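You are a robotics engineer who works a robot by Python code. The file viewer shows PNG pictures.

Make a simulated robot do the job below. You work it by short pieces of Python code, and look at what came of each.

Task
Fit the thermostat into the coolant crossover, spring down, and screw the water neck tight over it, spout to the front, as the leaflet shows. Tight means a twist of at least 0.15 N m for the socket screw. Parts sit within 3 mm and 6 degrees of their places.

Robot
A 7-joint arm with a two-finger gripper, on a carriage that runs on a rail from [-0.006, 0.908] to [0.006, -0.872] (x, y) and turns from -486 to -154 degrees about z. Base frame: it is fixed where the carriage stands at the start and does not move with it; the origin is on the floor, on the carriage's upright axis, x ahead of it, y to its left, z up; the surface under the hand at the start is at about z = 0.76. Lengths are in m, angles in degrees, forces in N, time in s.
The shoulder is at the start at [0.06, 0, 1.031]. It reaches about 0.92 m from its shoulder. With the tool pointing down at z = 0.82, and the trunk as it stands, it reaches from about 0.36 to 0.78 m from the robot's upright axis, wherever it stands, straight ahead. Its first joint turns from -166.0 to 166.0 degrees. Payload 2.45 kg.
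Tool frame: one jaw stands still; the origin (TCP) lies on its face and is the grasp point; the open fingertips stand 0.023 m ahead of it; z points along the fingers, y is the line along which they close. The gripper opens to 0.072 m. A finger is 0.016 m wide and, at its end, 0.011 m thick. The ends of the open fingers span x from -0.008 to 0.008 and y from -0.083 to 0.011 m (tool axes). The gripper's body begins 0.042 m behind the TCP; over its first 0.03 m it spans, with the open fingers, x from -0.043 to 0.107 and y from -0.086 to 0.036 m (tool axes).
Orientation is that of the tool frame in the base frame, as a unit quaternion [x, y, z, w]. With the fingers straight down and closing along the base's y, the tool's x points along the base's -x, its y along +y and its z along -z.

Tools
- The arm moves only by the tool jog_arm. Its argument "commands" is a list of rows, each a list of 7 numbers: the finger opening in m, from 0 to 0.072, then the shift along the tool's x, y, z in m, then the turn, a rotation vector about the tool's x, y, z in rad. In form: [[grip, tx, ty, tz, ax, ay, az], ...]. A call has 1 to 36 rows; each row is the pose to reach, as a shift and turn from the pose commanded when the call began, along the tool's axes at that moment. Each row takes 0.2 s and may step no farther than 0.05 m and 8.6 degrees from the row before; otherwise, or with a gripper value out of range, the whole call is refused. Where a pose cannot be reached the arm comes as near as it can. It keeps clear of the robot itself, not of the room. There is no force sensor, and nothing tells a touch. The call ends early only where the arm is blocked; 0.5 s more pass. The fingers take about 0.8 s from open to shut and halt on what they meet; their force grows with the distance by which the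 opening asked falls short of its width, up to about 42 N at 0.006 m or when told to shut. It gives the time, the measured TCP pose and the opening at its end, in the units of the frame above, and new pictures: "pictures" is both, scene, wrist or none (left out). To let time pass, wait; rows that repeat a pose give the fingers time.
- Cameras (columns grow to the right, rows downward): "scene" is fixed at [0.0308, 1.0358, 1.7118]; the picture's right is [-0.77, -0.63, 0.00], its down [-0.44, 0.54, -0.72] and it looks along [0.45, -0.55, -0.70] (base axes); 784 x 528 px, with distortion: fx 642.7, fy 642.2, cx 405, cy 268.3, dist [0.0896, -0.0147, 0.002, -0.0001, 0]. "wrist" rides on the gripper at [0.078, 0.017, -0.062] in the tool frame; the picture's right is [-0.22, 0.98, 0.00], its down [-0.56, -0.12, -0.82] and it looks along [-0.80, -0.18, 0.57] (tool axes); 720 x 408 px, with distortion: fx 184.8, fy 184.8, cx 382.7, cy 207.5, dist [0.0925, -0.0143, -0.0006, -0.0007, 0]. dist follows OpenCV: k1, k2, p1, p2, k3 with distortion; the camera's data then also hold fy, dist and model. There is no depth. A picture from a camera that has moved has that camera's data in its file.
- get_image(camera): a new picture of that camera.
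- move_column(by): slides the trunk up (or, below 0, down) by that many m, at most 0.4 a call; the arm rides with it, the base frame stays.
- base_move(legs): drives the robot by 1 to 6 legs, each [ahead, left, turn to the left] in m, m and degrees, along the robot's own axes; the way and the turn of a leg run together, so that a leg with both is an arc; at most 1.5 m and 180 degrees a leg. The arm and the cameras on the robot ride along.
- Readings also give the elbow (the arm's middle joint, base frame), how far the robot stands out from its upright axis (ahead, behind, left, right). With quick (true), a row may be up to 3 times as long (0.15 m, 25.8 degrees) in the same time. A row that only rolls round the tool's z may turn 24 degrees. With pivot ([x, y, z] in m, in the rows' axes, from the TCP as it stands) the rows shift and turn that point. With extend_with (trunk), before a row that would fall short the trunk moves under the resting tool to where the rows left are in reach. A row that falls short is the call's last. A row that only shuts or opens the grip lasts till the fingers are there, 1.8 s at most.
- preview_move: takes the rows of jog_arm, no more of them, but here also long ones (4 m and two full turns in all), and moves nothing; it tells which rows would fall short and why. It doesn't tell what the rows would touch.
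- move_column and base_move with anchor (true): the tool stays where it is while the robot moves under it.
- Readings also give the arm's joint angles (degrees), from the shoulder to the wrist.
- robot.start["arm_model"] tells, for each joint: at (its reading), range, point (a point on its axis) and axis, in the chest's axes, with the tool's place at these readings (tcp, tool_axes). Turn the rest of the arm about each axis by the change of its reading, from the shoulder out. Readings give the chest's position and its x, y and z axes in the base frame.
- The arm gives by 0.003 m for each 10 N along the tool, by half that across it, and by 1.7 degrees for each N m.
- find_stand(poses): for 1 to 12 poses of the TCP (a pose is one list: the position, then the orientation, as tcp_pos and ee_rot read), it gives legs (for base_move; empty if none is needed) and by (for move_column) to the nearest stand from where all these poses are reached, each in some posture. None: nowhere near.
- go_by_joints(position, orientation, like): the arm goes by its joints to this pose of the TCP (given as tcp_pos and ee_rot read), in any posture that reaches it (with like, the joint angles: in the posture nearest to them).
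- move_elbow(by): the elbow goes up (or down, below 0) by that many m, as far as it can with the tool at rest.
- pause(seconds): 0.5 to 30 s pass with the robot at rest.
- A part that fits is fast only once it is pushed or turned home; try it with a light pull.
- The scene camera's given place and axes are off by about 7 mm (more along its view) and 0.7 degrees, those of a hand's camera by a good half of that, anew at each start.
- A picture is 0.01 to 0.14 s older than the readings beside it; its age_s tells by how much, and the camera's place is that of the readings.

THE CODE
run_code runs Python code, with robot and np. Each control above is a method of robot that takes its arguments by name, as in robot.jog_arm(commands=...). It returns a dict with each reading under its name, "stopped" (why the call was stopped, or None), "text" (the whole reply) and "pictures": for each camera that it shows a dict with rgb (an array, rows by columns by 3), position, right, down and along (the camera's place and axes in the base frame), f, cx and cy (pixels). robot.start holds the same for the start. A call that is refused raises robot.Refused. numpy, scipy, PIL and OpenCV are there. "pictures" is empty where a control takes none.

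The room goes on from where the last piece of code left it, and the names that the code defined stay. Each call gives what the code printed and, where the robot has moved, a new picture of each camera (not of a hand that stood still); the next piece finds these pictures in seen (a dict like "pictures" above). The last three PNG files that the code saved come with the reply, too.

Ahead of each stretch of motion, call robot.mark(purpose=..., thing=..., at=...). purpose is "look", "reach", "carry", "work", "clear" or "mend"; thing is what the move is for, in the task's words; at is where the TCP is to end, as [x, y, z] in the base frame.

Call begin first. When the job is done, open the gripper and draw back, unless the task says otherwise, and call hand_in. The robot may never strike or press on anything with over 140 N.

Request:
begin()

```text
The code runs in /workdir/runs/start0.
time_s: 0.0
tcp_pos: [0.4697, -0.0315, 1.1382]
ee_rot: [-0.001, 1.0, 0.0, 0.0]
width: 0.0723
joint angles: [-20.1, 10.2, -28.1, 106.7, -16.0, 76.0, -31.3]
elbow: [0.1657, 0.0184, 1.423]
trunk travel left (down, up): [-0.514, 0.076]
robot x, y, heading: [-0.0015, 0.0016, 0.1]
stands out: [0.531, 0.228, 1.119, 1.083]
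chest position: [0.0001, 0.0006, 1.0312]
chest axes: [[1.0, 0.0, 0.0], [0.0, 1.0, 0.0], [0.0, 0.0, 1.0]]
at 0 s; pictures: scene, wrist
```

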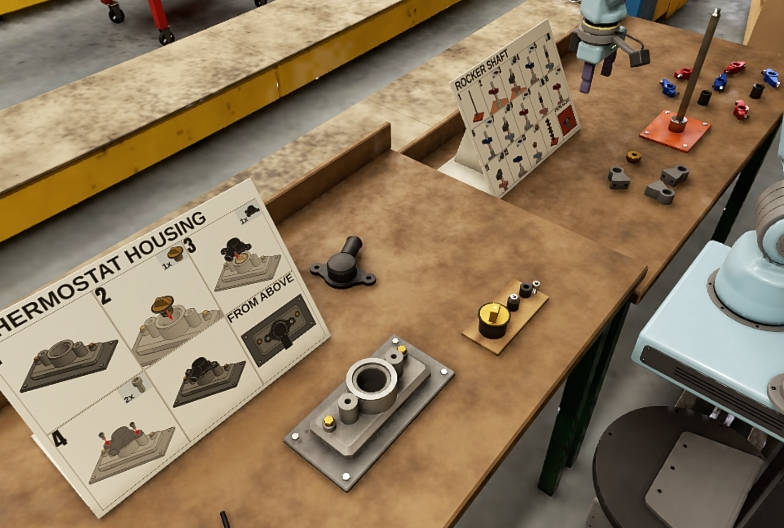

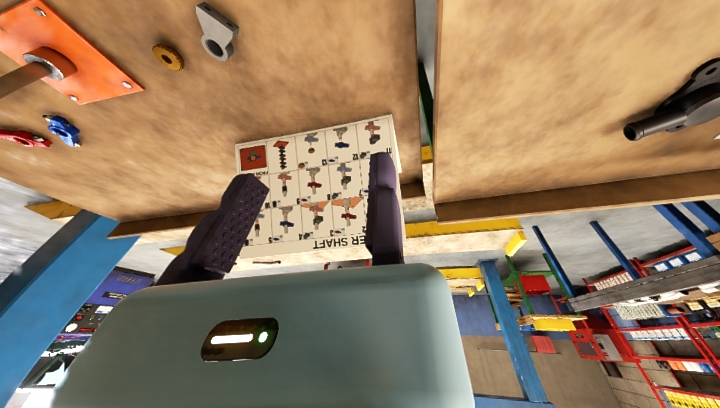

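```python
import cv2, json
from PIL import Image
s=robot.start
for k,v in s.items():
    if k not in('pictures',): print(k, v)
for c,p in s['pictures'].items():
    print(c,{k:v for k,v in p.items() if k!='rgb'}, p['rgb'].shape)
def crop(rgb,box,k,name):
    x0,y0,x1,y1=box
    im=Image.fromarray(rgb[y0:y1,x0:x1]).resize((int((x1-x0)*k),int((y1-y0)*k)),Image.BICUBIC); im.save(name)
sc=s['pictures']['scene']['rgb']
crop(sc,(0,170,340,528),3.5,'a.png')
crop(sc,(270,215,570,500),4,'b.png')
```

```text
stopped None
text time_s: 0.0
tcp_pos: [0.4697, -0.0315, 1.1382]
ee_rot: [-0.001, 1.0, 0.0, 0.0]
width: 0.0723
joint angles: [-20.1, 10.2, -28.1, 106.7, -16.0, 76.0, -31.3]
elbow: [0.1657, 0.0184, 1.423]
trunk travel left (down, up): [-0.514, 0.076]
robot x, y, heading: [-0.0015, 0.0016, 0.1]
stands out: [0.531, 0.228, 1.119, 1.083]
chest position: [0.0001, 0.0006, 1.0312]
chest axes: [[1.0, 0.0, 0.0], [0.0, 1.0, 0.0], [0.0, 0.0, 1.0]]
time_s 0.0
tcp_pos [0.4697, -0.0315, 1.1382]
ee_rot [-0.001, 1.0, 0.0, 0.0]
width 0.0723
joint angles [-20.1, 10.2, -28.1, 106.7, -16.0, 76.0, -31.3]
elbow [0.1657, 0.0184, 1.423]
trunk travel left (down, up) [-0.514, 0.076]
robot x, y, heading [-0.0015, 0.0016, 0.1]
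stands out [0.531, 0.228, 1.119, 1.083]
chest position [0.0001, 0.0006, 1.0312]
chest axes [[1.0, 0.0, 0.0], [0.0, 1.0, 0.0], [0.0, 0.0, 1.0]]
arm_model {'at': [-20.12, 10.21, -28.14, 106.68, -16.01, 75.95, -31.27], 'range': [[-164.0, 164.0], [-84.0, 118.0], [-147.0, 147.0], [2.0, 147.0], [-164.0, 164.0], [-164.0, 164.0], [-172.0, 172.0]], 'point': [[0.06, 0.0, -0.1684], [0.06, 0.0, 0.0], [0.0803, 0.0074, 0.1198], [0.165, 0.0192, 0.3935], [0.2739, 0.0037, 0.383], [0.4697, -0.0306, 0.2878], [0.4697, -0.0306, 0.2178]], 'axis': [[0.0, 0.0, -1.0], [-0.344, 0.939, 0.0], [0.1665, 0.061, 0.9842], [0.1325, 0.9876, -0.0836], [0.8882, -0.1558, -0.4322], [0.4495, 0.7401, -0.5002], [0.0, -0.0001, -1.0]], 'slides': [False, False, False, False, False, False, False], 'tcp': [0.4697, -0.0306, 0.1062], 'tool_axes': [[-1.0, 0.0, 0.0], [0.0, 1.0, -0.0001], [0.0, -0.0001, -1.0]]}
scene {'position': array([0.0308, 1.0358, 1.7118]), 'right': array([-0.7737, -0.6335,  0.    ]), 'down': array([-0.4426,  0.5405, -0.7155]), 'along': array([ 0.4533, -0.5536, -0.6986]), 'f': 642.7, 'cx': 405.0, 'cy': 268.3, 'fy': 642.2, 'dist': array([ 0.0896, -0.0147,  0.002 , -0.0001,  0.    ]), 'model': 'radial', 'age_s': 0.099} (528, 784, 3)
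wrist {'position': array([ 0.3942, -0.0129,  1.1997]), 'right': array([ 2.179e-01,  9.759e-01, -1.000e-04]), 'down': array([ 0.5604, -0.125 ,  0.8188]), 'along': array([ 0.7991, -0.1785, -0.5741]), 'f': 184.8, 'cx': 382.7, 'cy': 207.5, 'fy': 184.8, 'dist': array([ 0.0925, -0.0143, -0.0006, -0.0007,  0.    ]), 'model': 'radial', 'age_s': 0.034} (408, 720, 3)
at 0 s; pictures: a.png, b.png
```

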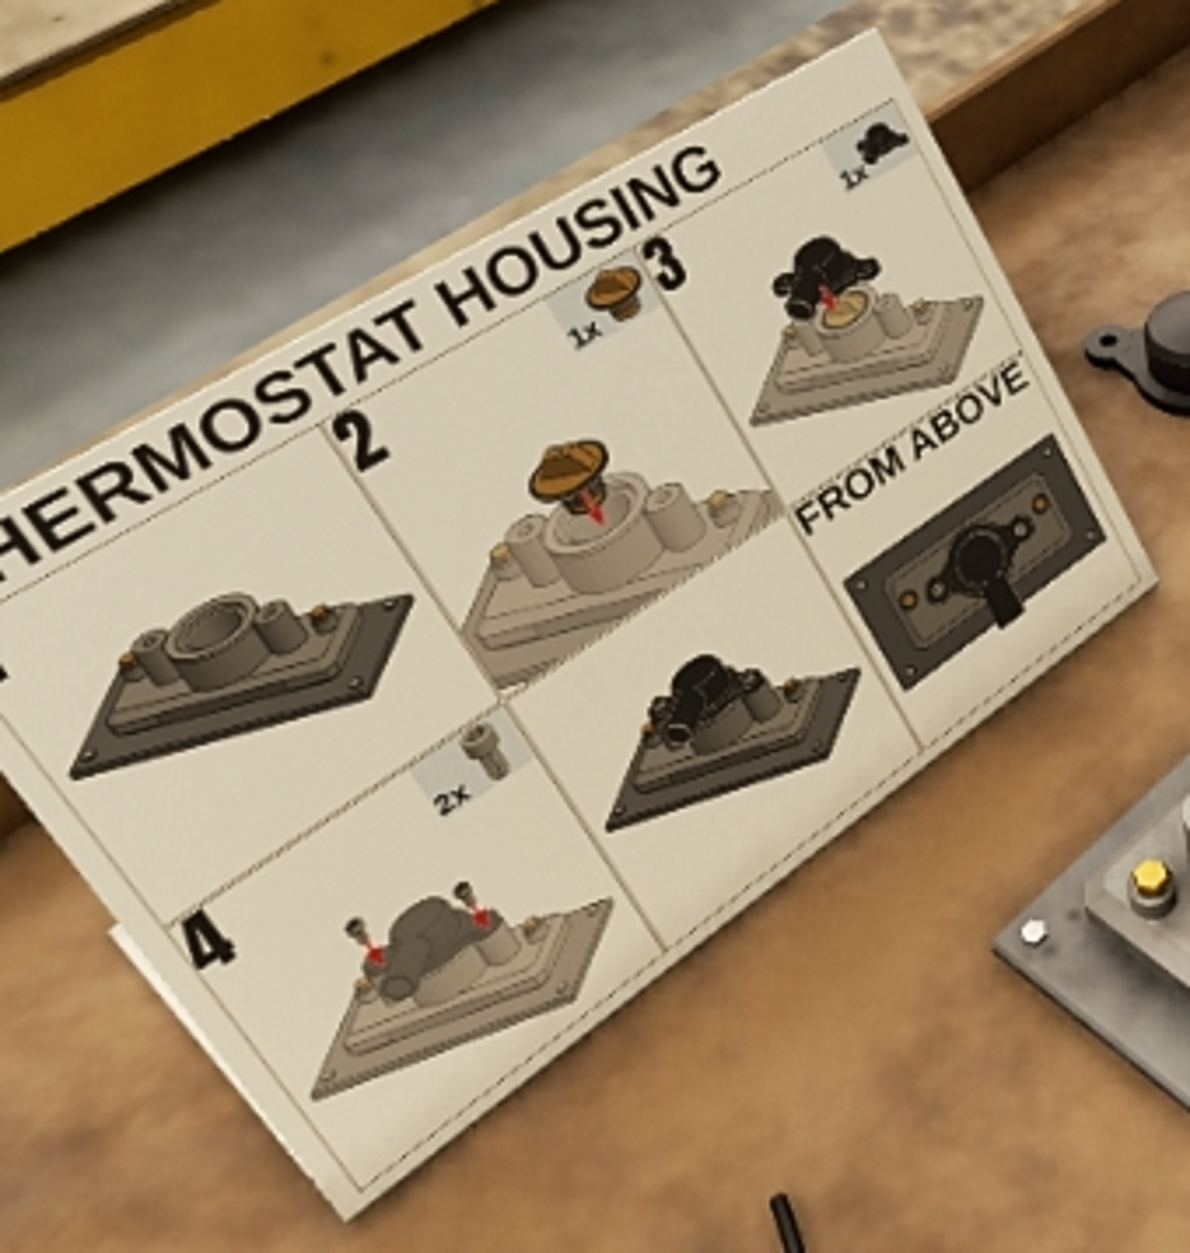

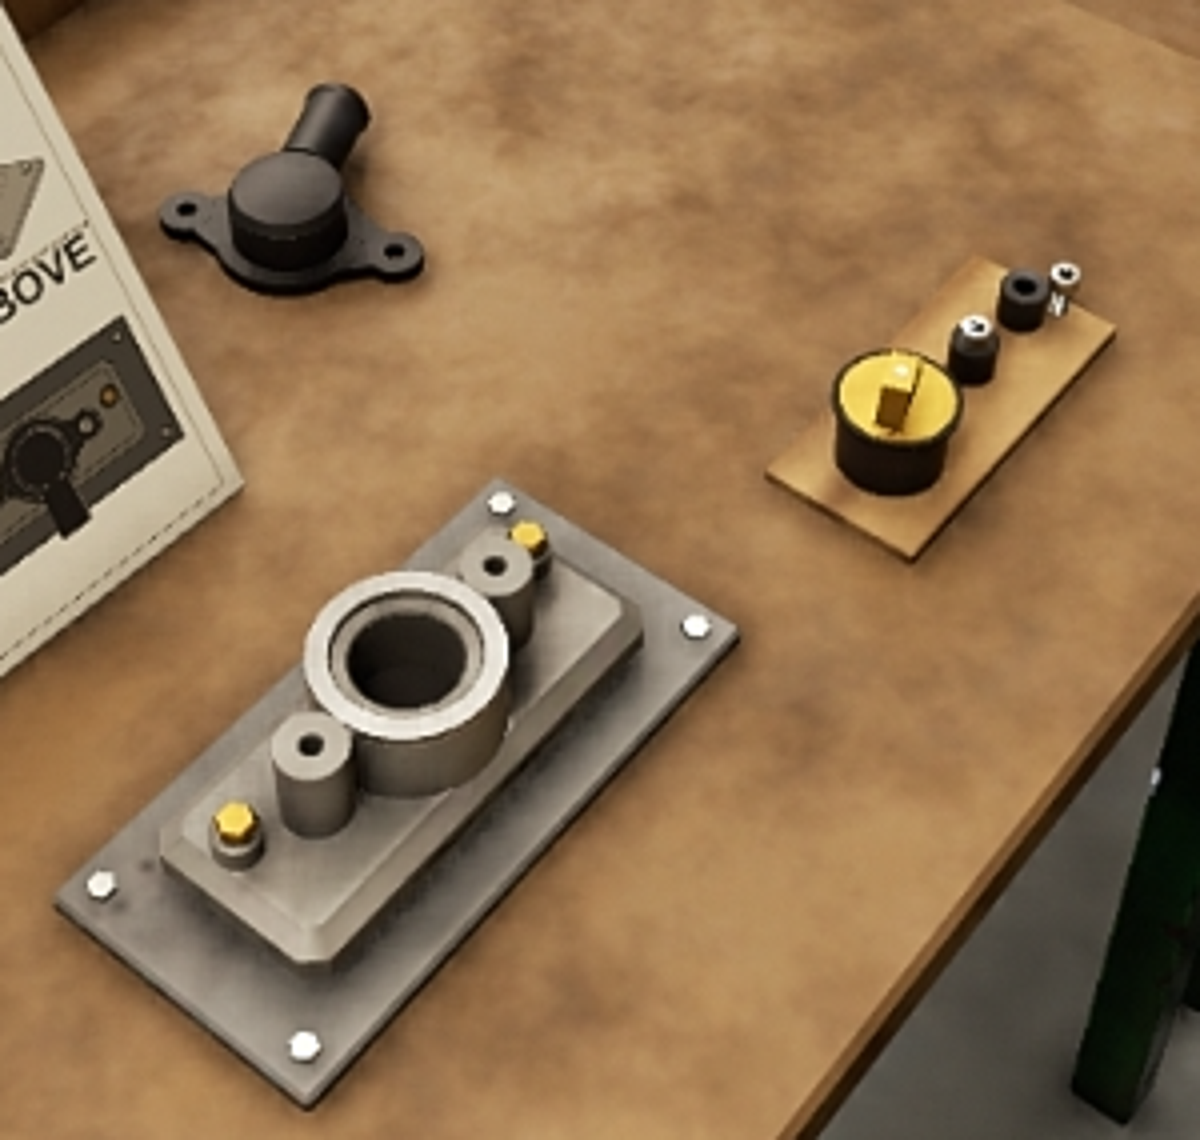

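```python
from scipy.spatial.transform import Rotation as Rot
def grab(cam,n=6):
    ims=[];
    for i in range(n):
        r=robot.get_image(camera=cam); p=r['pictures'][cam]; ims.append(p['rgb'].astype(float))
    p=dict(p); p['rgb']=np.clip(np.mean(ims,0),0,255).astype(np.uint8); return p
def K(p): return np.array([[p['f'],0,p['cx']],[0,p.get('fy',p['f']),p['cy']],[0,0,1.]])
def Rm(p): 
    return np.array([p['right'],p['down'],p['along']]).T
def ray(p,uv):
    x=cv2.undistortPointsIter(np.array(uv,float).reshape(-1,1,2),K(p),np.array(p['dist'],float),None,None,(3,100,1e-9)).reshape(-1,2)
    d=np.c_[x,np.ones(len(x))]@Rm(p).T
    return d/np.linalg.norm(d,axis=1)[:,None]
def onz(p,uv,z):
    d=ray(p,uv); o=np.array(p['position']); return o+d*((z-o[2])/d[:,2])[:,None]
def proj(p,P):
    P=np.array(P,float).reshape(-1,3); c=(P-np.array(p['position']))@Rm(p)
    return cv2.projectPoints(c,np.zeros(3),np.zeros(3),K(p),np.array(p['dist'],float))[0].reshape(-1,2)
S0=grab('scene',8)
crop(S0['rgb'],(455,265,560,365),10,'a.png')
crop(S0['rgb'],(300,225,390,300),12,'b.png')
crop(S0['rgb'],(180,480,280,528),10,'c.png')
np.set_printoptions(precision=4,suppress=True)
for n,uv,z in [('plate',[(284,441),(347,492),(455,373),(394,335)],.765),('bore',[(371.5,379)],.82),('tray',[(461,333),(498,355),(549,297),(515,279)],.765),('thermo',[(494.5,314)],.795),('neck',[(342,276)],.765),('rod',[(223,512),(228,527)],.765),('table',[(640,300),(470,510),(391,150)],.76),('leaflet',[(330,336),(100,518)],.76)]:
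    print(n,onz(S0,uv,z))
```

```text
plate [[0.5418 0.725  0.765 ]
 [0.4018 0.7238 0.765 ]
 [0.4043 0.4374 0.765 ]
 [0.5461 0.4395 0.765 ]]
bore [[0.484  0.5713 0.82  ]]
tray [[0.4505 0.3546 0.765 ]
 [0.3671 0.3541 0.765 ]
 [0.3693 0.1661 0.765 ]
 [0.4491 0.1658 0.765 ]]
thermo [[0.4155 0.2977 0.795 ]]
neck [[0.7321 0.3863 0.765 ]]
rod [[0.5252 0.8621 0.765 ]
 [0.5016 0.8718 0.765 ]]
table [[ 0.2284  0.0541  0.76  ]
 [ 0.2402  0.6246  0.76  ]
 [ 0.9565 -0.0371  0.76  ]]
leaflet [[0.6419 0.5154 0.76  ]
 [0.6629 0.978  0.76  ]]
at 0 s; pictures: a.png, b.png, c.png
```

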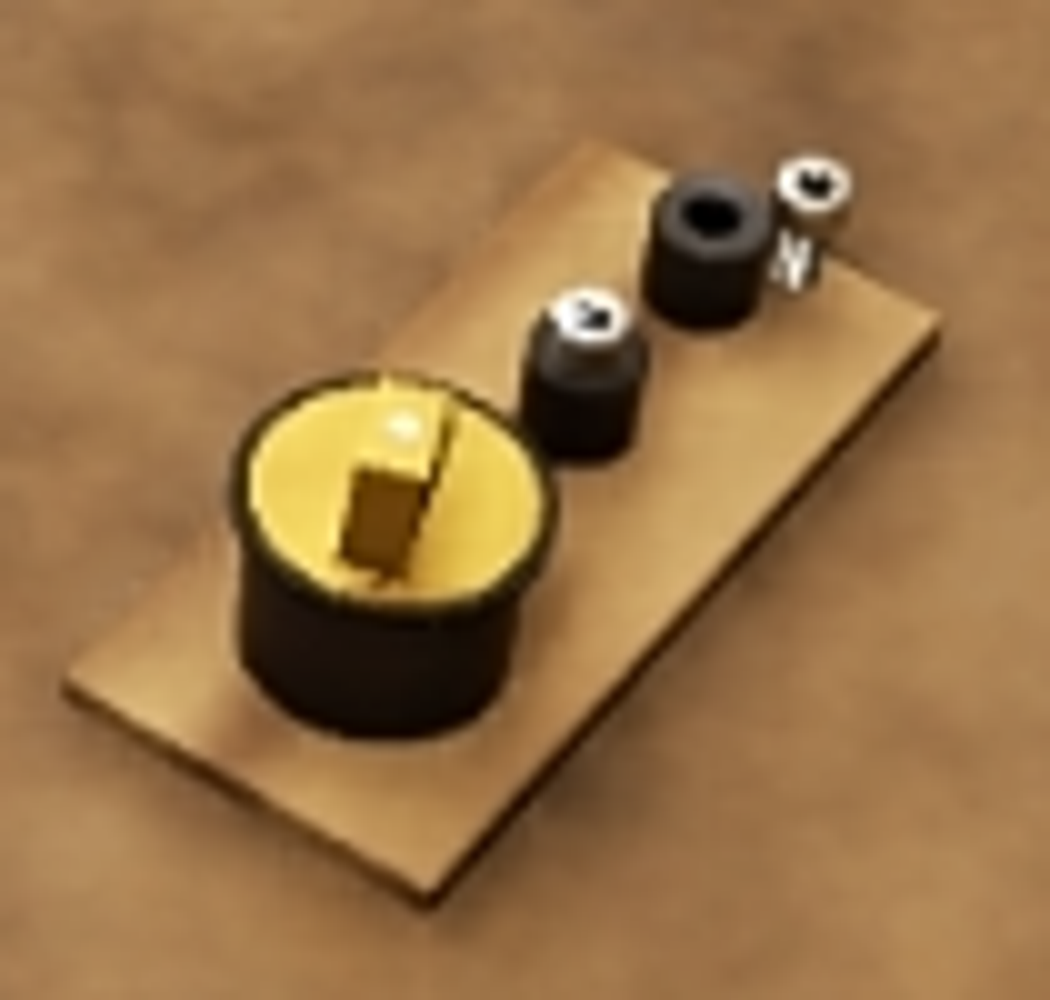

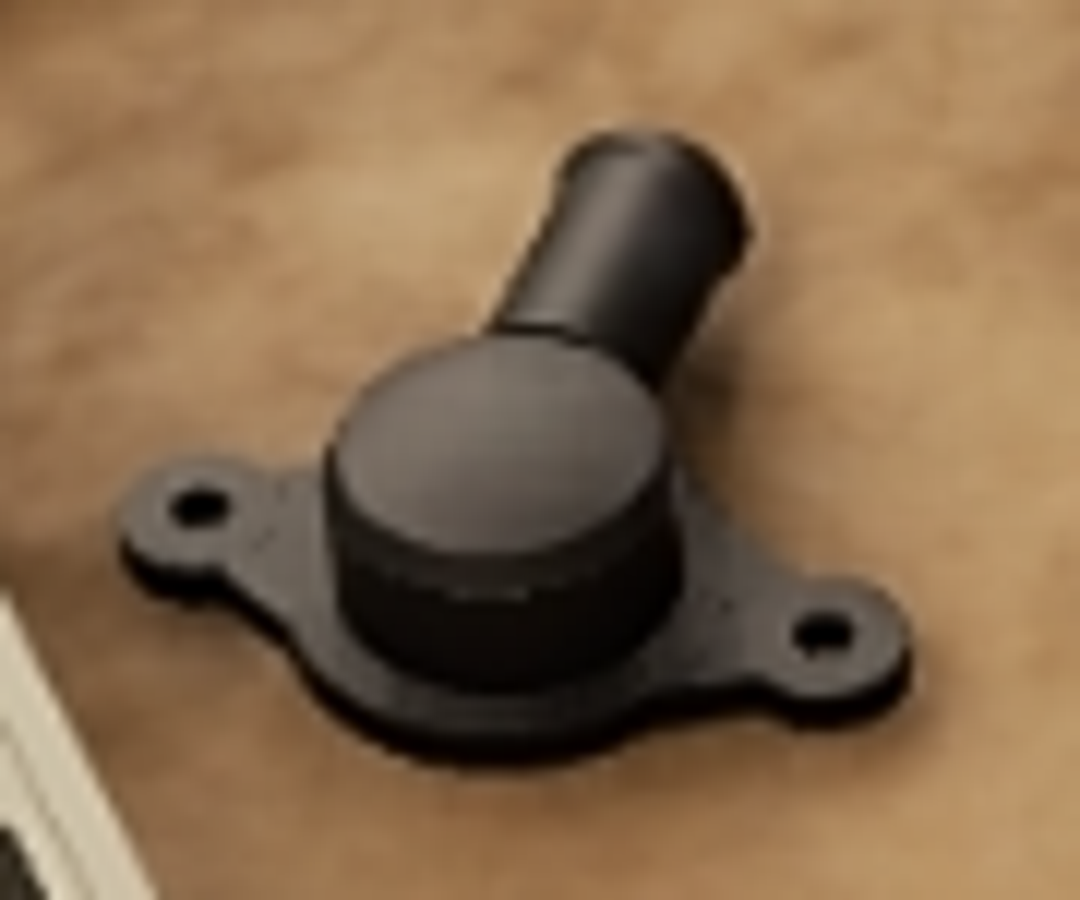

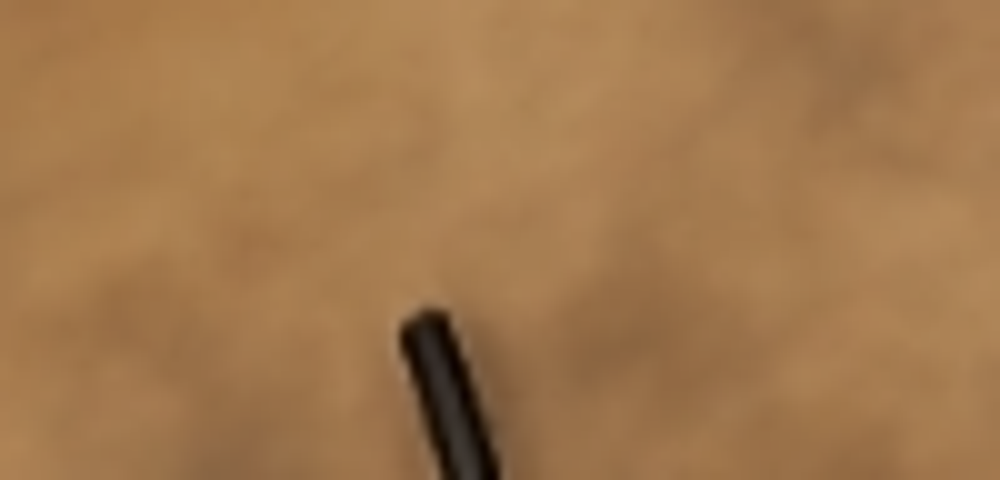

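```python
W0=grab('wrist',6)
print(robot.find_stand(poses=[[0.415,0.30,0.84,0,1,0,0],[0.73,0.386,0.81,0,1,0,0],[0.484,0.571,0.86,0,1,0,0]])['text'])
robot.mark(purpose='reach',thing='thermostat',at=[0.415,0.30,0.83])
r=robot.base_move(legs=[[0,0.47,0]])
print(r['text'])
W1=grab('wrist',6); print({k:v for k,v in W1.items() if k!='rgb'})
crop(W1['rgb'],(0,0,720,408),2,'a.png')
```

```text
legs: [[-0.0016, 0.2316, 0.0]]
by: 0.0
time_s: 3.1
tcp_pos: [0.4669, 0.4439, 1.1373]
ee_rot: [-0.002, 1.0, 0.0, 0.0]
width: 0.0723
joint angles: [-20.1, 10.2, -28.1, 106.7, -16.0, 76.0, -31.3]
elbow: [0.1616, 0.4903, 1.4247]
trunk travel left (down, up): [-0.514, 0.076]
robot x, y, heading: [-0.0036, 0.4713, 0.2]
stands out: [0.531, 0.228, 0.646, 1.555]
chest position: [-0.0035, 0.4723, 1.0318]
chest axes: [[1.0, 0.0032, 0.0], [-0.0032, 1.0, -0.0001], [0.0, 0.0001, 1.0]]
{'position': array([0.3899, 0.4596, 1.1987]), 'right': array([ 0.2149,  0.9766, -0.0006]), 'down': array([ 0.5603, -0.1228,  0.8191]), 'along': array([ 0.7999, -0.1764, -0.5736]), 'f': 184.8, 'cx': 382.7, 'cy': 207.5, 'fy': 184.8, 'dist': array([ 0.0925, -0.0143, -0.0006, -0.0007,  0.    ]), 'model': 'radial', 'age_s': 0.038}
at 3 s; pictures: scene, wrist, a.png
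```

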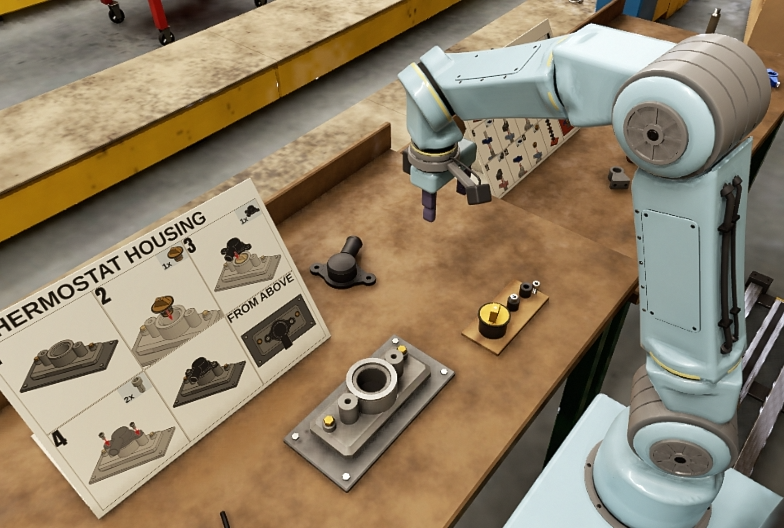

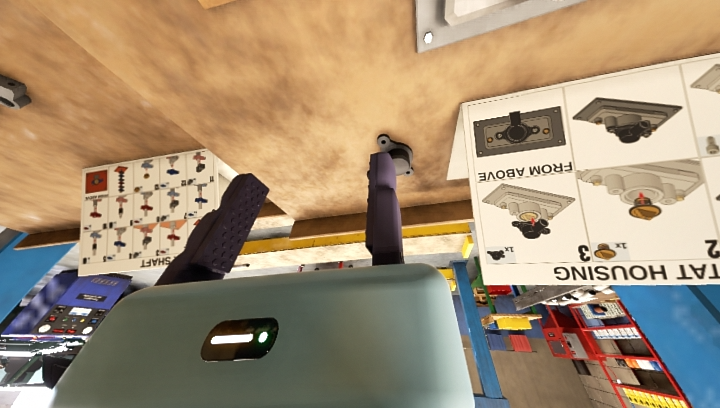

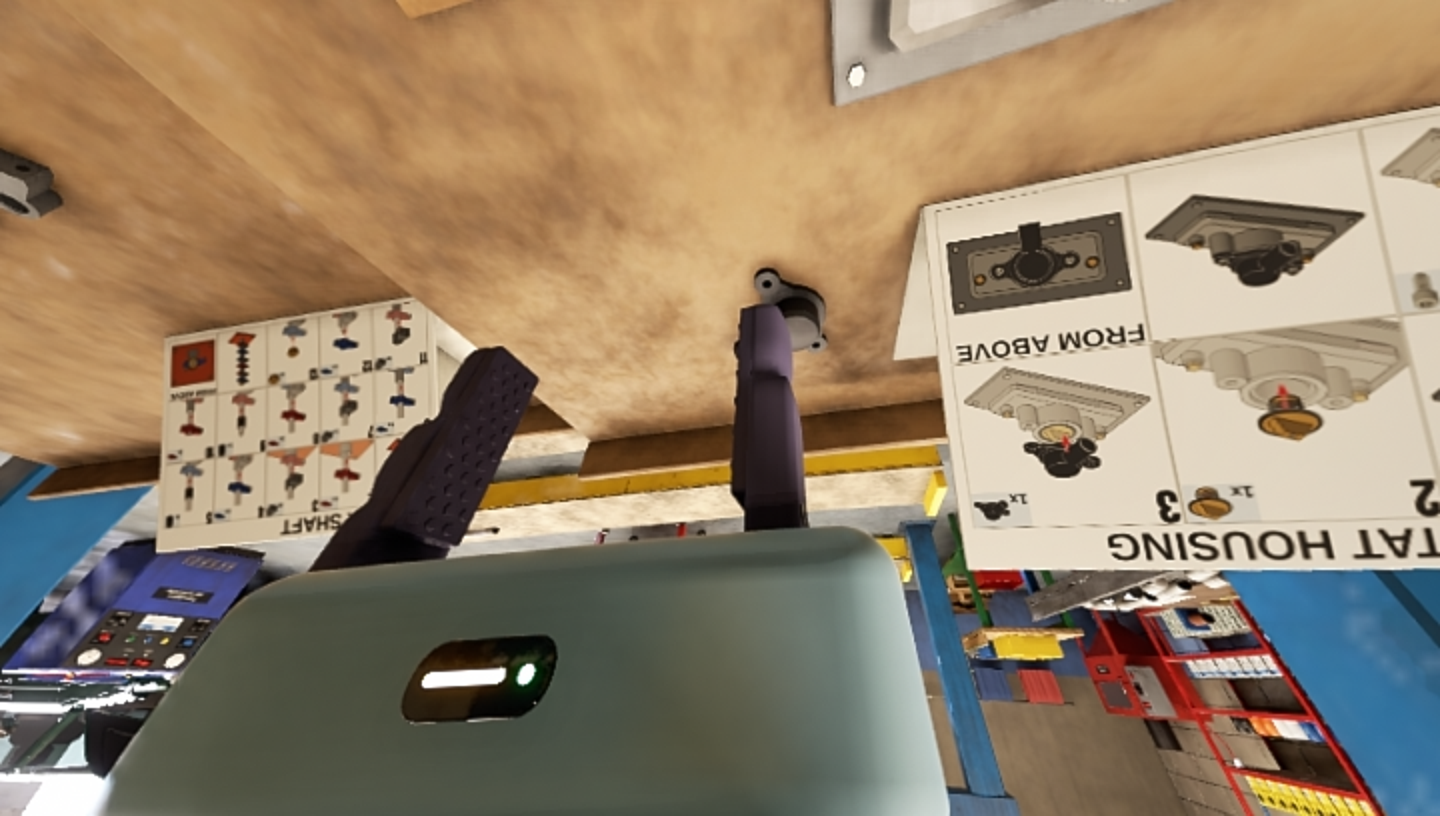

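```python
def c2p(pts,org,k): return (np.array(pts,float)+0.5)/k-0.5+np.array(org)
tab=c2p([(355,465),(425,478),(450,395),(385,378)],(455,265),10)
for z in (.81,.82,.83): print(z,onz(S0,tab,z), onz(S0,tab,z).mean(0))
rim=c2p([(228,490),(560,505),(395,368),(392,628)],(455,265),10)
for z in (.80,.81): print('rim',onz(S0,rim,z),onz(S0,rim,z).mean(0))
print('cup base',onz(S0,c2p([(240,640),(512,660),(372,742)],(455,265),10),.766))
print('neck holes',onz(S0,c2p([(200,508),(822,632)],(300,225),12),.768))
for z in (.80,.81,.82): print('dome',onz(S0,c2p([(335,450),(668,440),(502,445)],(300,225),12),z))
for z in (.83,.84): print('boss',onz(S0,c2p([(310,745),(494,566),(407,655)],(270,215),4),z))
for z in (.79,.80): print('screws',onz(S0,c2p([(590,315),(712,215),(813,183)],(455,265),10),z))
print('bases',onz(S0,c2p([(578,462),(702,330),(790,290)],(455,265),10),.766))
S1=grab('scene',8)
crop(S1['rgb'],(490,268,560,325),16,'a.png')
crop(S1['rgb'],(305,330,435,450),9,'b.png')
crop(np.rot90(W1['rgb'],2).copy(),(0,110,270,360),5,'c.png')
```

```text
0.81 [[0.4197 0.3089 0.81  ]
 [0.4078 0.3033 0.81  ]
 [0.4158 0.2827 0.81  ]
 [0.4277 0.2868 0.81  ]] [0.4178 0.2954 0.81  ]
0.82 [[0.4154 0.317  0.82  ]
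 [0.4036 0.3115 0.82  ]
 [0.4115 0.291  0.82  ]
 [0.4233 0.2951 0.82  ]] [0.4135 0.3036 0.82  ]
0.83 [[0.4111 0.325  0.83  ]
 [0.3994 0.3196 0.83  ]
 [0.4073 0.2994 0.83  ]
 [0.4189 0.3034 0.83  ]] [0.4092 0.3119 0.83  ]
rim [[0.439  0.3214 0.8   ]
 [0.3886 0.2848 0.8   ]
 [0.4321 0.2751 0.8   ]
 [0.3961 0.3303 0.8   ]] [0.414  0.3029 0.8   ]
rim [[0.4345 0.3292 0.81  ]
 [0.3847 0.293  0.81  ]
 [0.4277 0.2834 0.81  ]
 [0.3921 0.338  0.81  ]] [0.4098 0.3109 0.81  ]
cup base [[0.4305 0.325  0.766 ]
 [0.3877 0.2961 0.766 ]
 [0.3971 0.3299 0.766 ]]
neck holes [[0.7905 0.4028 0.768 ]
 [0.6857 0.3568 0.768 ]]
dome [[0.757  0.3996 0.8   ]
 [0.7148 0.3619 0.8   ]
 [0.7358 0.3807 0.8   ]]
dome [[0.749  0.4066 0.81  ]
 [0.7073 0.3692 0.81  ]
 [0.7281 0.3879 0.81  ]]
dome [[0.7411 0.4136 0.82  ]
 [0.6998 0.3766 0.82  ]
 [0.7204 0.3951 0.82  ]]
boss [[0.4811 0.6333 0.83  ]
 [0.4818 0.5173 0.83  ]
 [0.48   0.5757 0.83  ]]
boss [[0.476  0.6379 0.84  ]
 [0.4766 0.5232 0.84  ]
 [0.4749 0.5809 0.84  ]]
screws [[0.4149 0.2307 0.79  ]
 [0.411  0.1921 0.79  ]
 [0.4002 0.1717 0.79  ]]
screws [[0.4108 0.2394 0.8   ]
 [0.4069 0.2013 0.8   ]
 [0.3962 0.1811 0.8   ]]
bases [[0.4054 0.245  0.766 ]
 [0.4054 0.199  0.766 ]
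 [0.3977 0.1783 0.766 ]]
at 3 s; pictures: a.png, b.png, c.png
```

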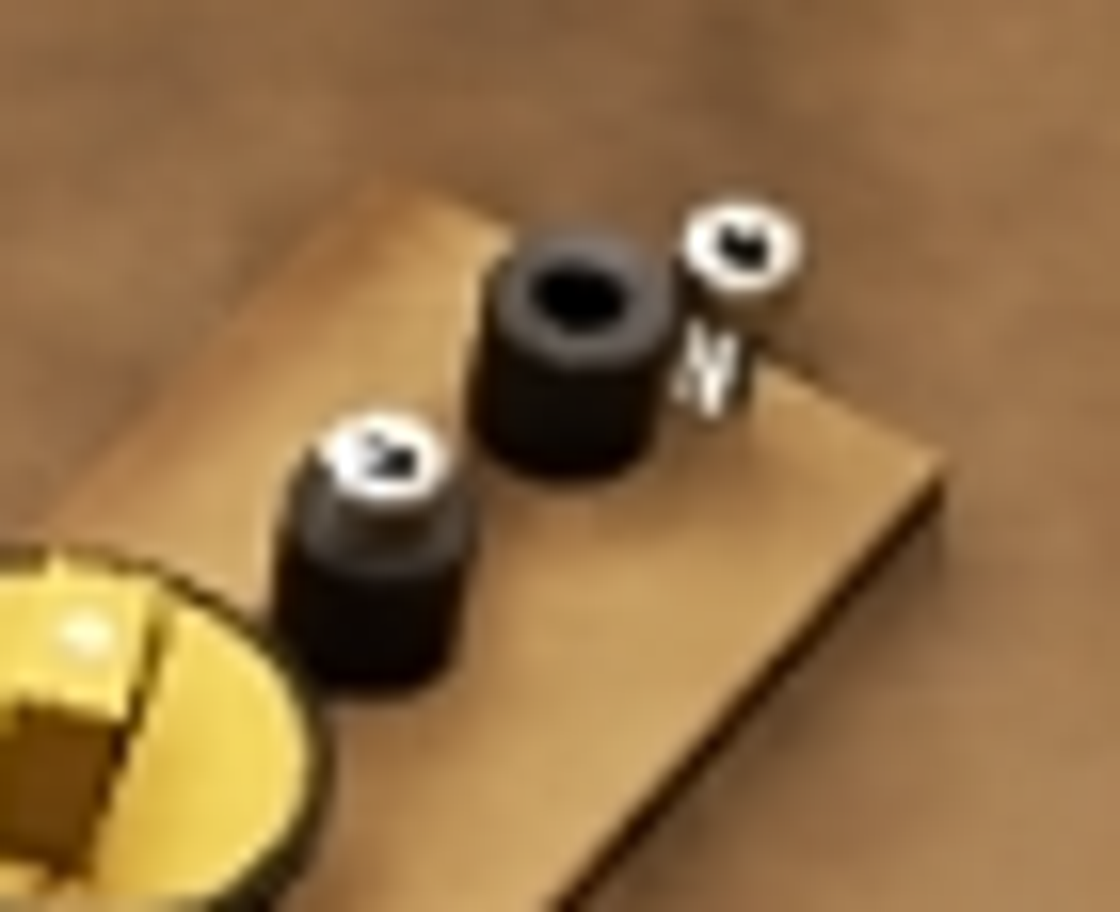

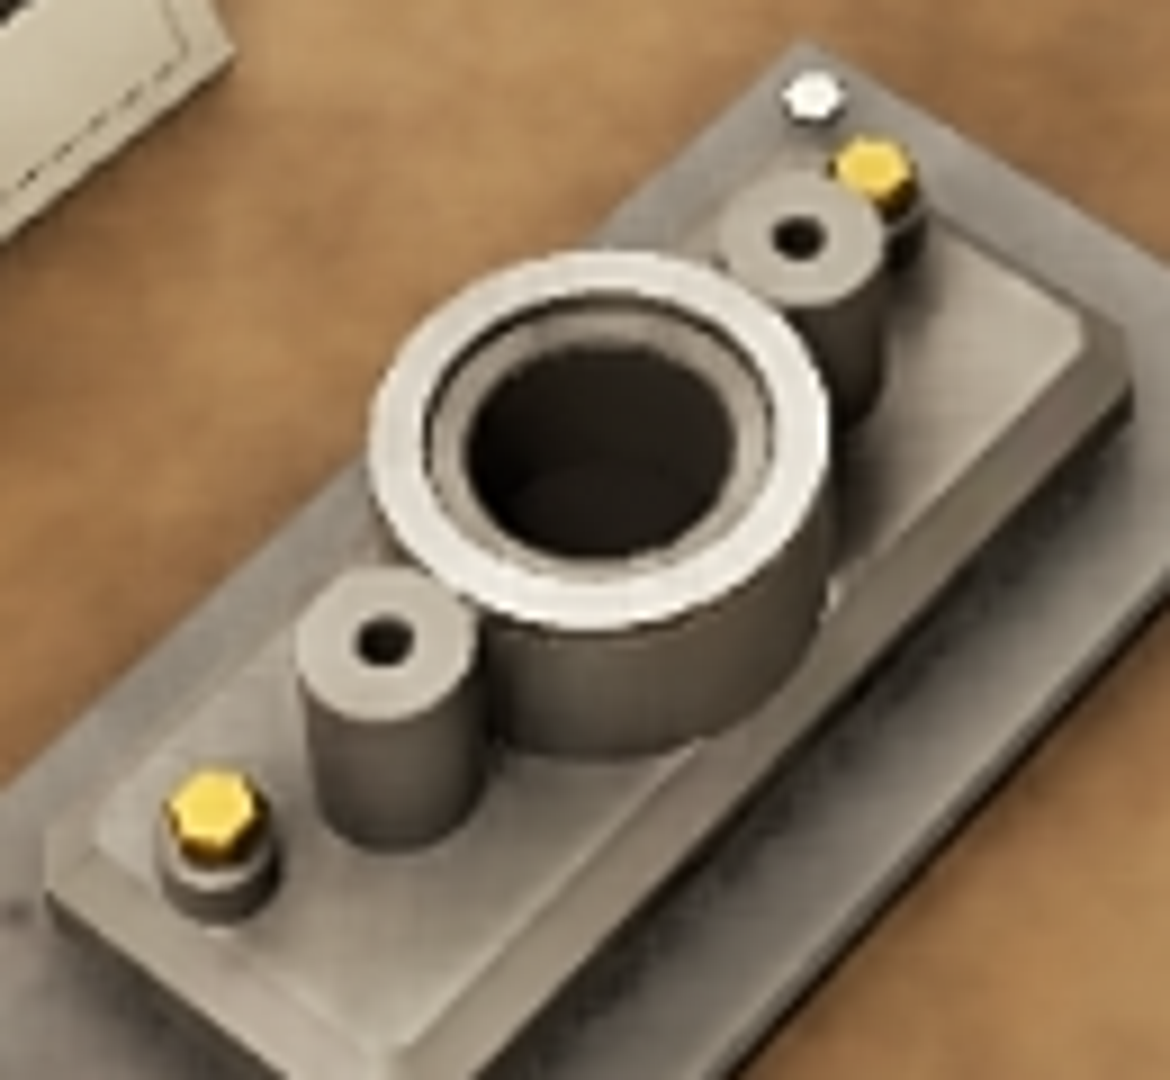

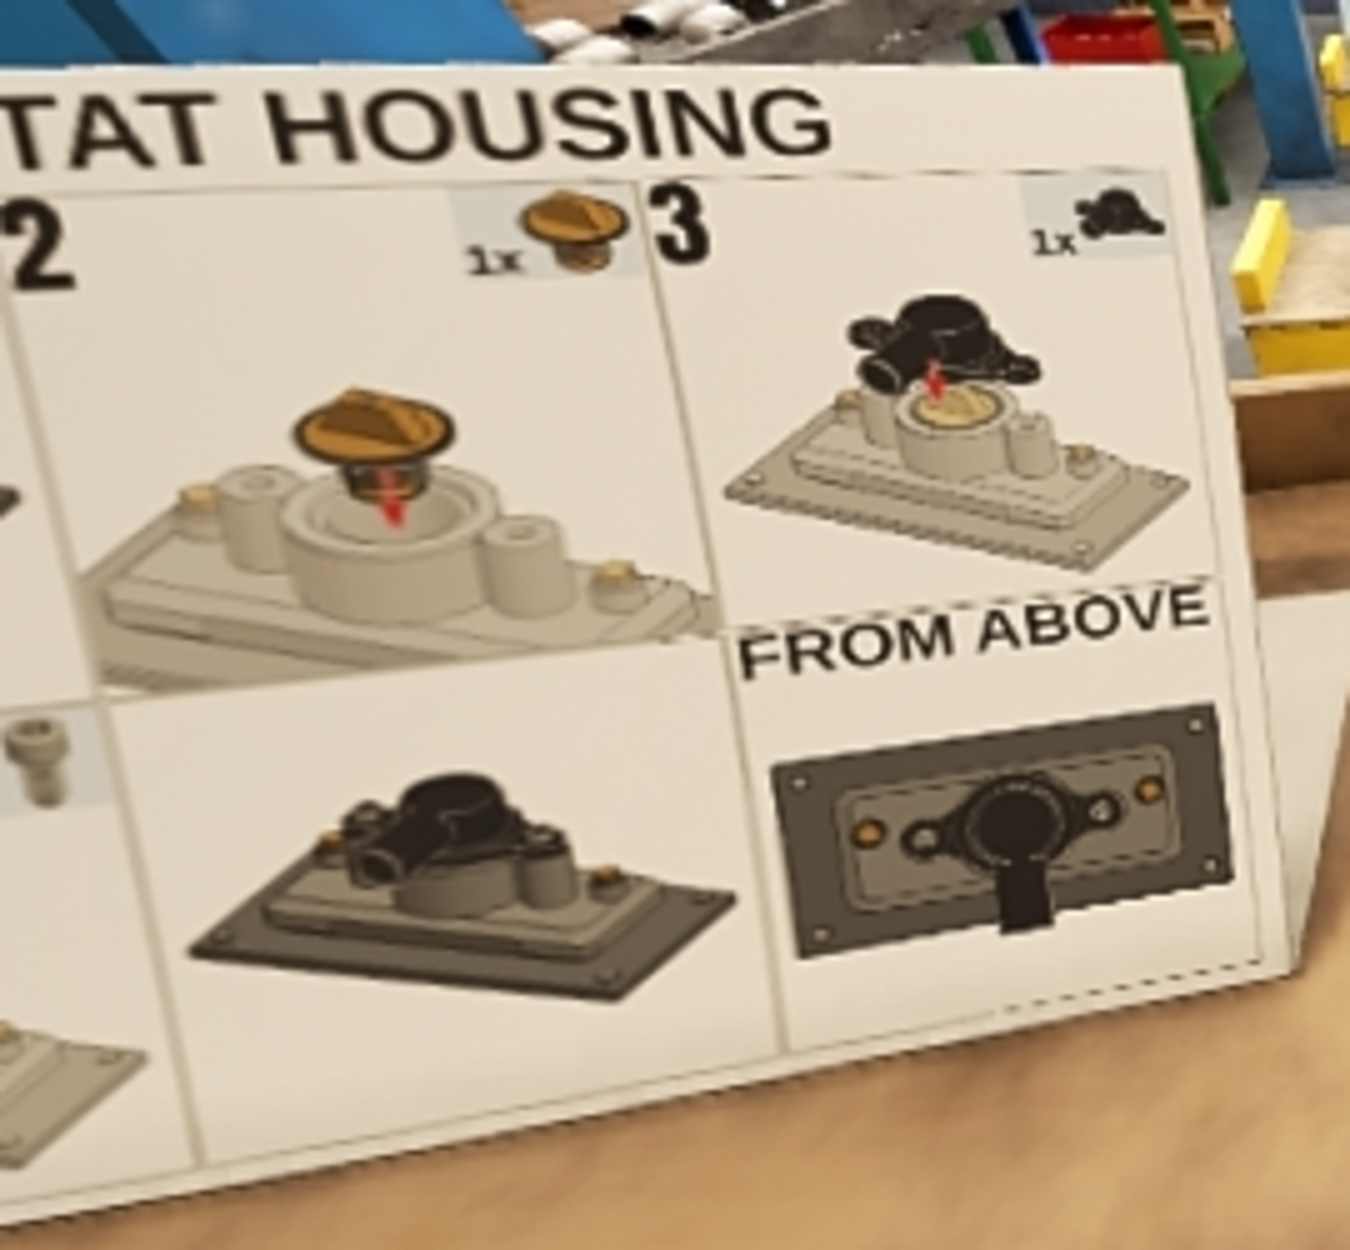

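```python
R0=np.diag([-1.,1,-1])
def Rz(d): return Rot.from_euler('z',d,degrees=True).as_matrix()
def Ry(psi): return Rz(psi)@R0     # tool down with yaw psi
class St: pass
C=St(); C.p=np.array([0.4668,0.4433,1.1372]); C.R=Ry(0.18); C.g=0.072; C.psi=0.18
LOG=[]
from scipy.interpolate import PchipInterpolator, CubicSpline
def rows_from(poses):
    rows=[]
    for g,p,R in poses:
        t=C.R.T@(np.array(p)-C.p); a=Rot.from_matrix(C.R.T@R).as_rotvec()
        rows.append([float(np.clip(g,0,0.072)),*map(float,t),*map(float,a)])
    return rows
def plan(wps,vmax=0.036,wmax=7.5,nmin=2):
    """wps: list of (pos,psi,grip); smooth path through them, eased in and out"""
    X=np.array([[*C.p,C.psi,C.g]]+[[*p,psi,g] for p,psi,g in wps],float)
    d=np.maximum(np.linalg.norm(np.diff(X[:,:3],axis=0),axis=1)/vmax,np.abs(np.diff(X[:,3]))/wmax); d=np.maximum(d,1e-3)
    s=np.r_[0,np.cumsum(d)]; f=PchipInterpolator(s,X) 
    n=max(nmin,int(np.ceil(s[-1])))
    while True:
        u=np.arange(n+1)/n; 
        a=min(0.5,2.5/n)
        v=np.where(u<a,u*u/(2*a),np.where(u>1-a,(1-a)-(1-u)**2/(2*a),u-a/2))/(1-a)
        Y=f(v*s[-1])
        if np.linalg.norm(np.diff(Y[:,:3],axis=0),axis=1).max()<=vmax*1.25 and np.abs(np.diff(Y[:,3])).max()<=min(8.4,wmax*1.12): break
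        n+=1
    return Y[1:]
def run(Y,preview=False,**kw):
    out=None
    for i in range(0,len(Y),36):
        y=Y[i:i+36]
        rows=rows_from([(q[4],q[:3],Ry(q[3])) for q in y])
        if preview: print(robot.preview_move(commands=rows)['text']); return
        out=robot.jog_arm(commands=rows,**kw)
        C.p=y[-1,:3].copy(); C.psi=y[-1,3]; C.R=Ry(C.psi); C.g=y[-1,4]
        LOG.append((C.p.copy(),C.psi,np.array(out['tcp_pos']),np.array(out['ee_rot'])))
        e=Rot.from_matrix(Rot.from_quat(out['ee_rot']).as_matrix()@C.R.T).as_rotvec(degrees=True)
        print('rows',len(y),'t',out['time_s'],'cmd',C.p,round(C.psi,2),'err mm',np.round((np.array(out['tcp_pos'])-C.p)*1e3,1),'deg',np.round(e,2),'w',out['width'],'j',out['joint angles'],'stopped',out['stopped'])
        if out['stopped']: print(out['text']); break
    return out
def go(wps,preview=False,**kw): return run(plan(wps,**kw),preview)
V={}
def snap(name,n=6):
    p=grab('wrist',n); p['cp']=C.p.copy(); p['psi']=C.psi; V[name]=p; return p
W1['cp']=C.p.copy(); W1['psi']=C.psi; V['w1']=W1
def yh(psi): return Ry(psi)[:,1]
T=np.array([0.413,0.303,0])
tgt=T+yh(-70)*0.014+[0,0,0.905]
go([(tgt,-70,0.03)],preview=True)
robot.mark(purpose='reach',thing='thermostat',at=[0.419,0.305,0.83])
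go([(tgt,-70,0.03)])
p=snap('t1'); crop(p['rgb'],(0,0,720,408),2,'a.png'); print(p['position'],C.p+C.R@[0.078,0.017,-0.062])
```

```text
every row is in reach
rows 11 t 6.1 cmd [0.4262 0.3078 0.905 ] -70.0 err mm [-1.  -1.4  1.9] deg [0.16 0.03 0.11] w 0.0294 j [-1.3, 33.6, -32.8, 125.5, 27.0, 35.5, 1.8] stopped None
[0.4159 0.3862 0.9686] [0.4155 0.3869 0.967 ]
at 6 s; pictures: scene, wrist, a.png
```

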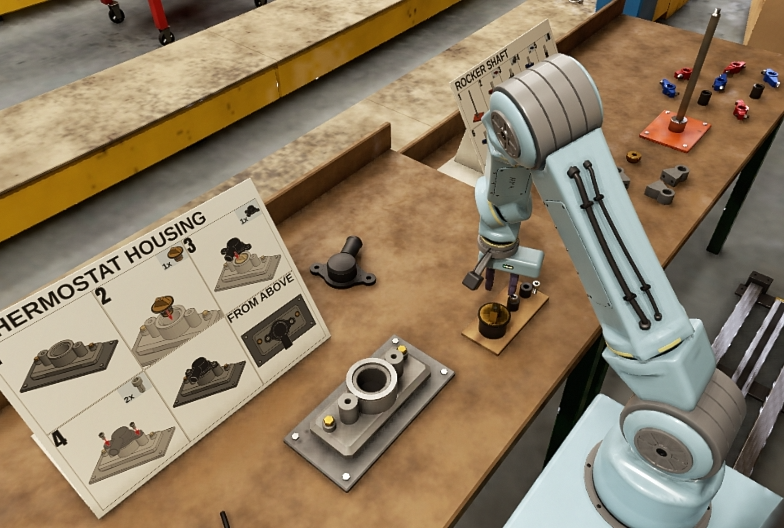

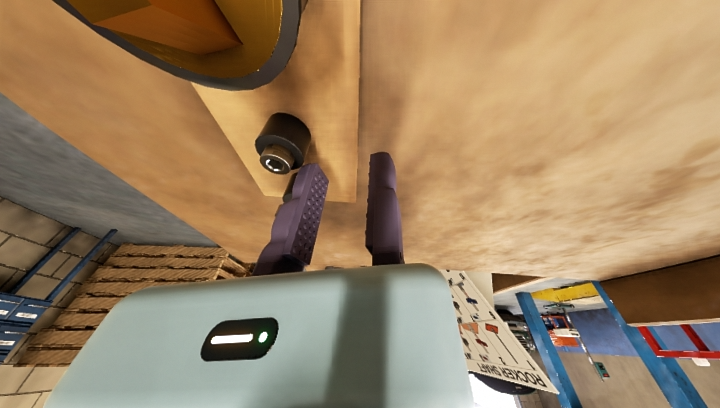

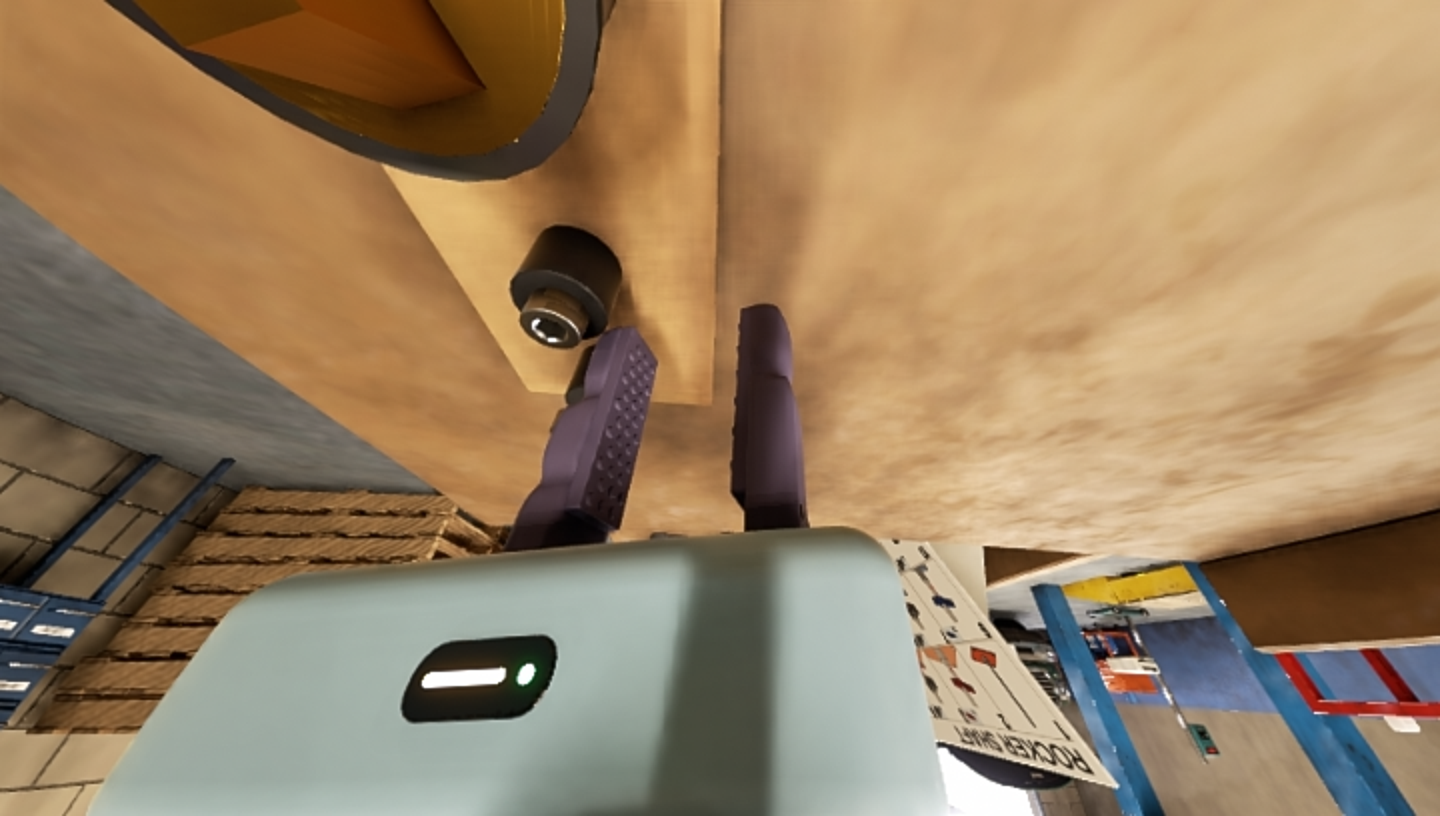

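```python
def tri(obs):
    A=np.zeros((3,3));b=np.zeros(3);L=[]
    for p,uv in obs:
        d=ray(p,[uv])[0];o=np.array(p['position']);M=np.eye(3)-np.outer(d,d);A+=M;b+=M@o;L.append((M,o))
    X=np.linalg.solve(A,b); return X,np.array([np.linalg.norm(M@(X-o)) for M,o in L])*1e3
t1=V['t1']
print('tray far corner +x',tri([(S0,(513.5,278.7)),(t1,(356,202))]))
print('tray far corner -x',tri([(S0,(548.7,296.3)),(t1,(264,195))]))
print('screw1',tri([(S0,(513.6,296.1)),(t1,(274,164))]))
print('plate corner',tri([(S0,(394.3,334.5)),(W1,(417.5,52))]))
print('plate bolt',tri([(S0,(395,340.3)),(W1,(427.5,37))]))
print('neck hole',tri([(S0,(368,277.2)),(W1,(383.5,142))]))
print('leaflet',tri([(S0,(330.5,336.5)),(W1,(462,103))]))
S2=grab('scene',6)
crop(S2['rgb'],(450,230,570,360),9,'a.png')
crop(t1['rgb'],(40,0,420,220),4,'b.png')
```

```text
tray far corner +x (array([0.4079, 0.2596, 0.871 ]), array([4.0249, 4.0249]))
tray far corner -x (array([0.3353, 0.2556, 0.8688]), array([3.6029, 3.6029]))
screw1 (array([0.3718, 0.3189, 0.8962]), array([3.4926, 3.4926]))
plate corner (array([0.5038, 0.4875, 0.8431]), array([0.1587, 0.1587]))
plate bolt (array([0.4896, 0.5013, 0.8508]), array([0.928, 0.928]))
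neck hole (array([0.6408, 0.4056, 0.8372]), array([2.5009, 2.5009]))
leaflet (array([0.5898, 0.5611, 0.8442]), array([2.8793, 2.8793]))
at 6 s; pictures: a.png, b.png
```

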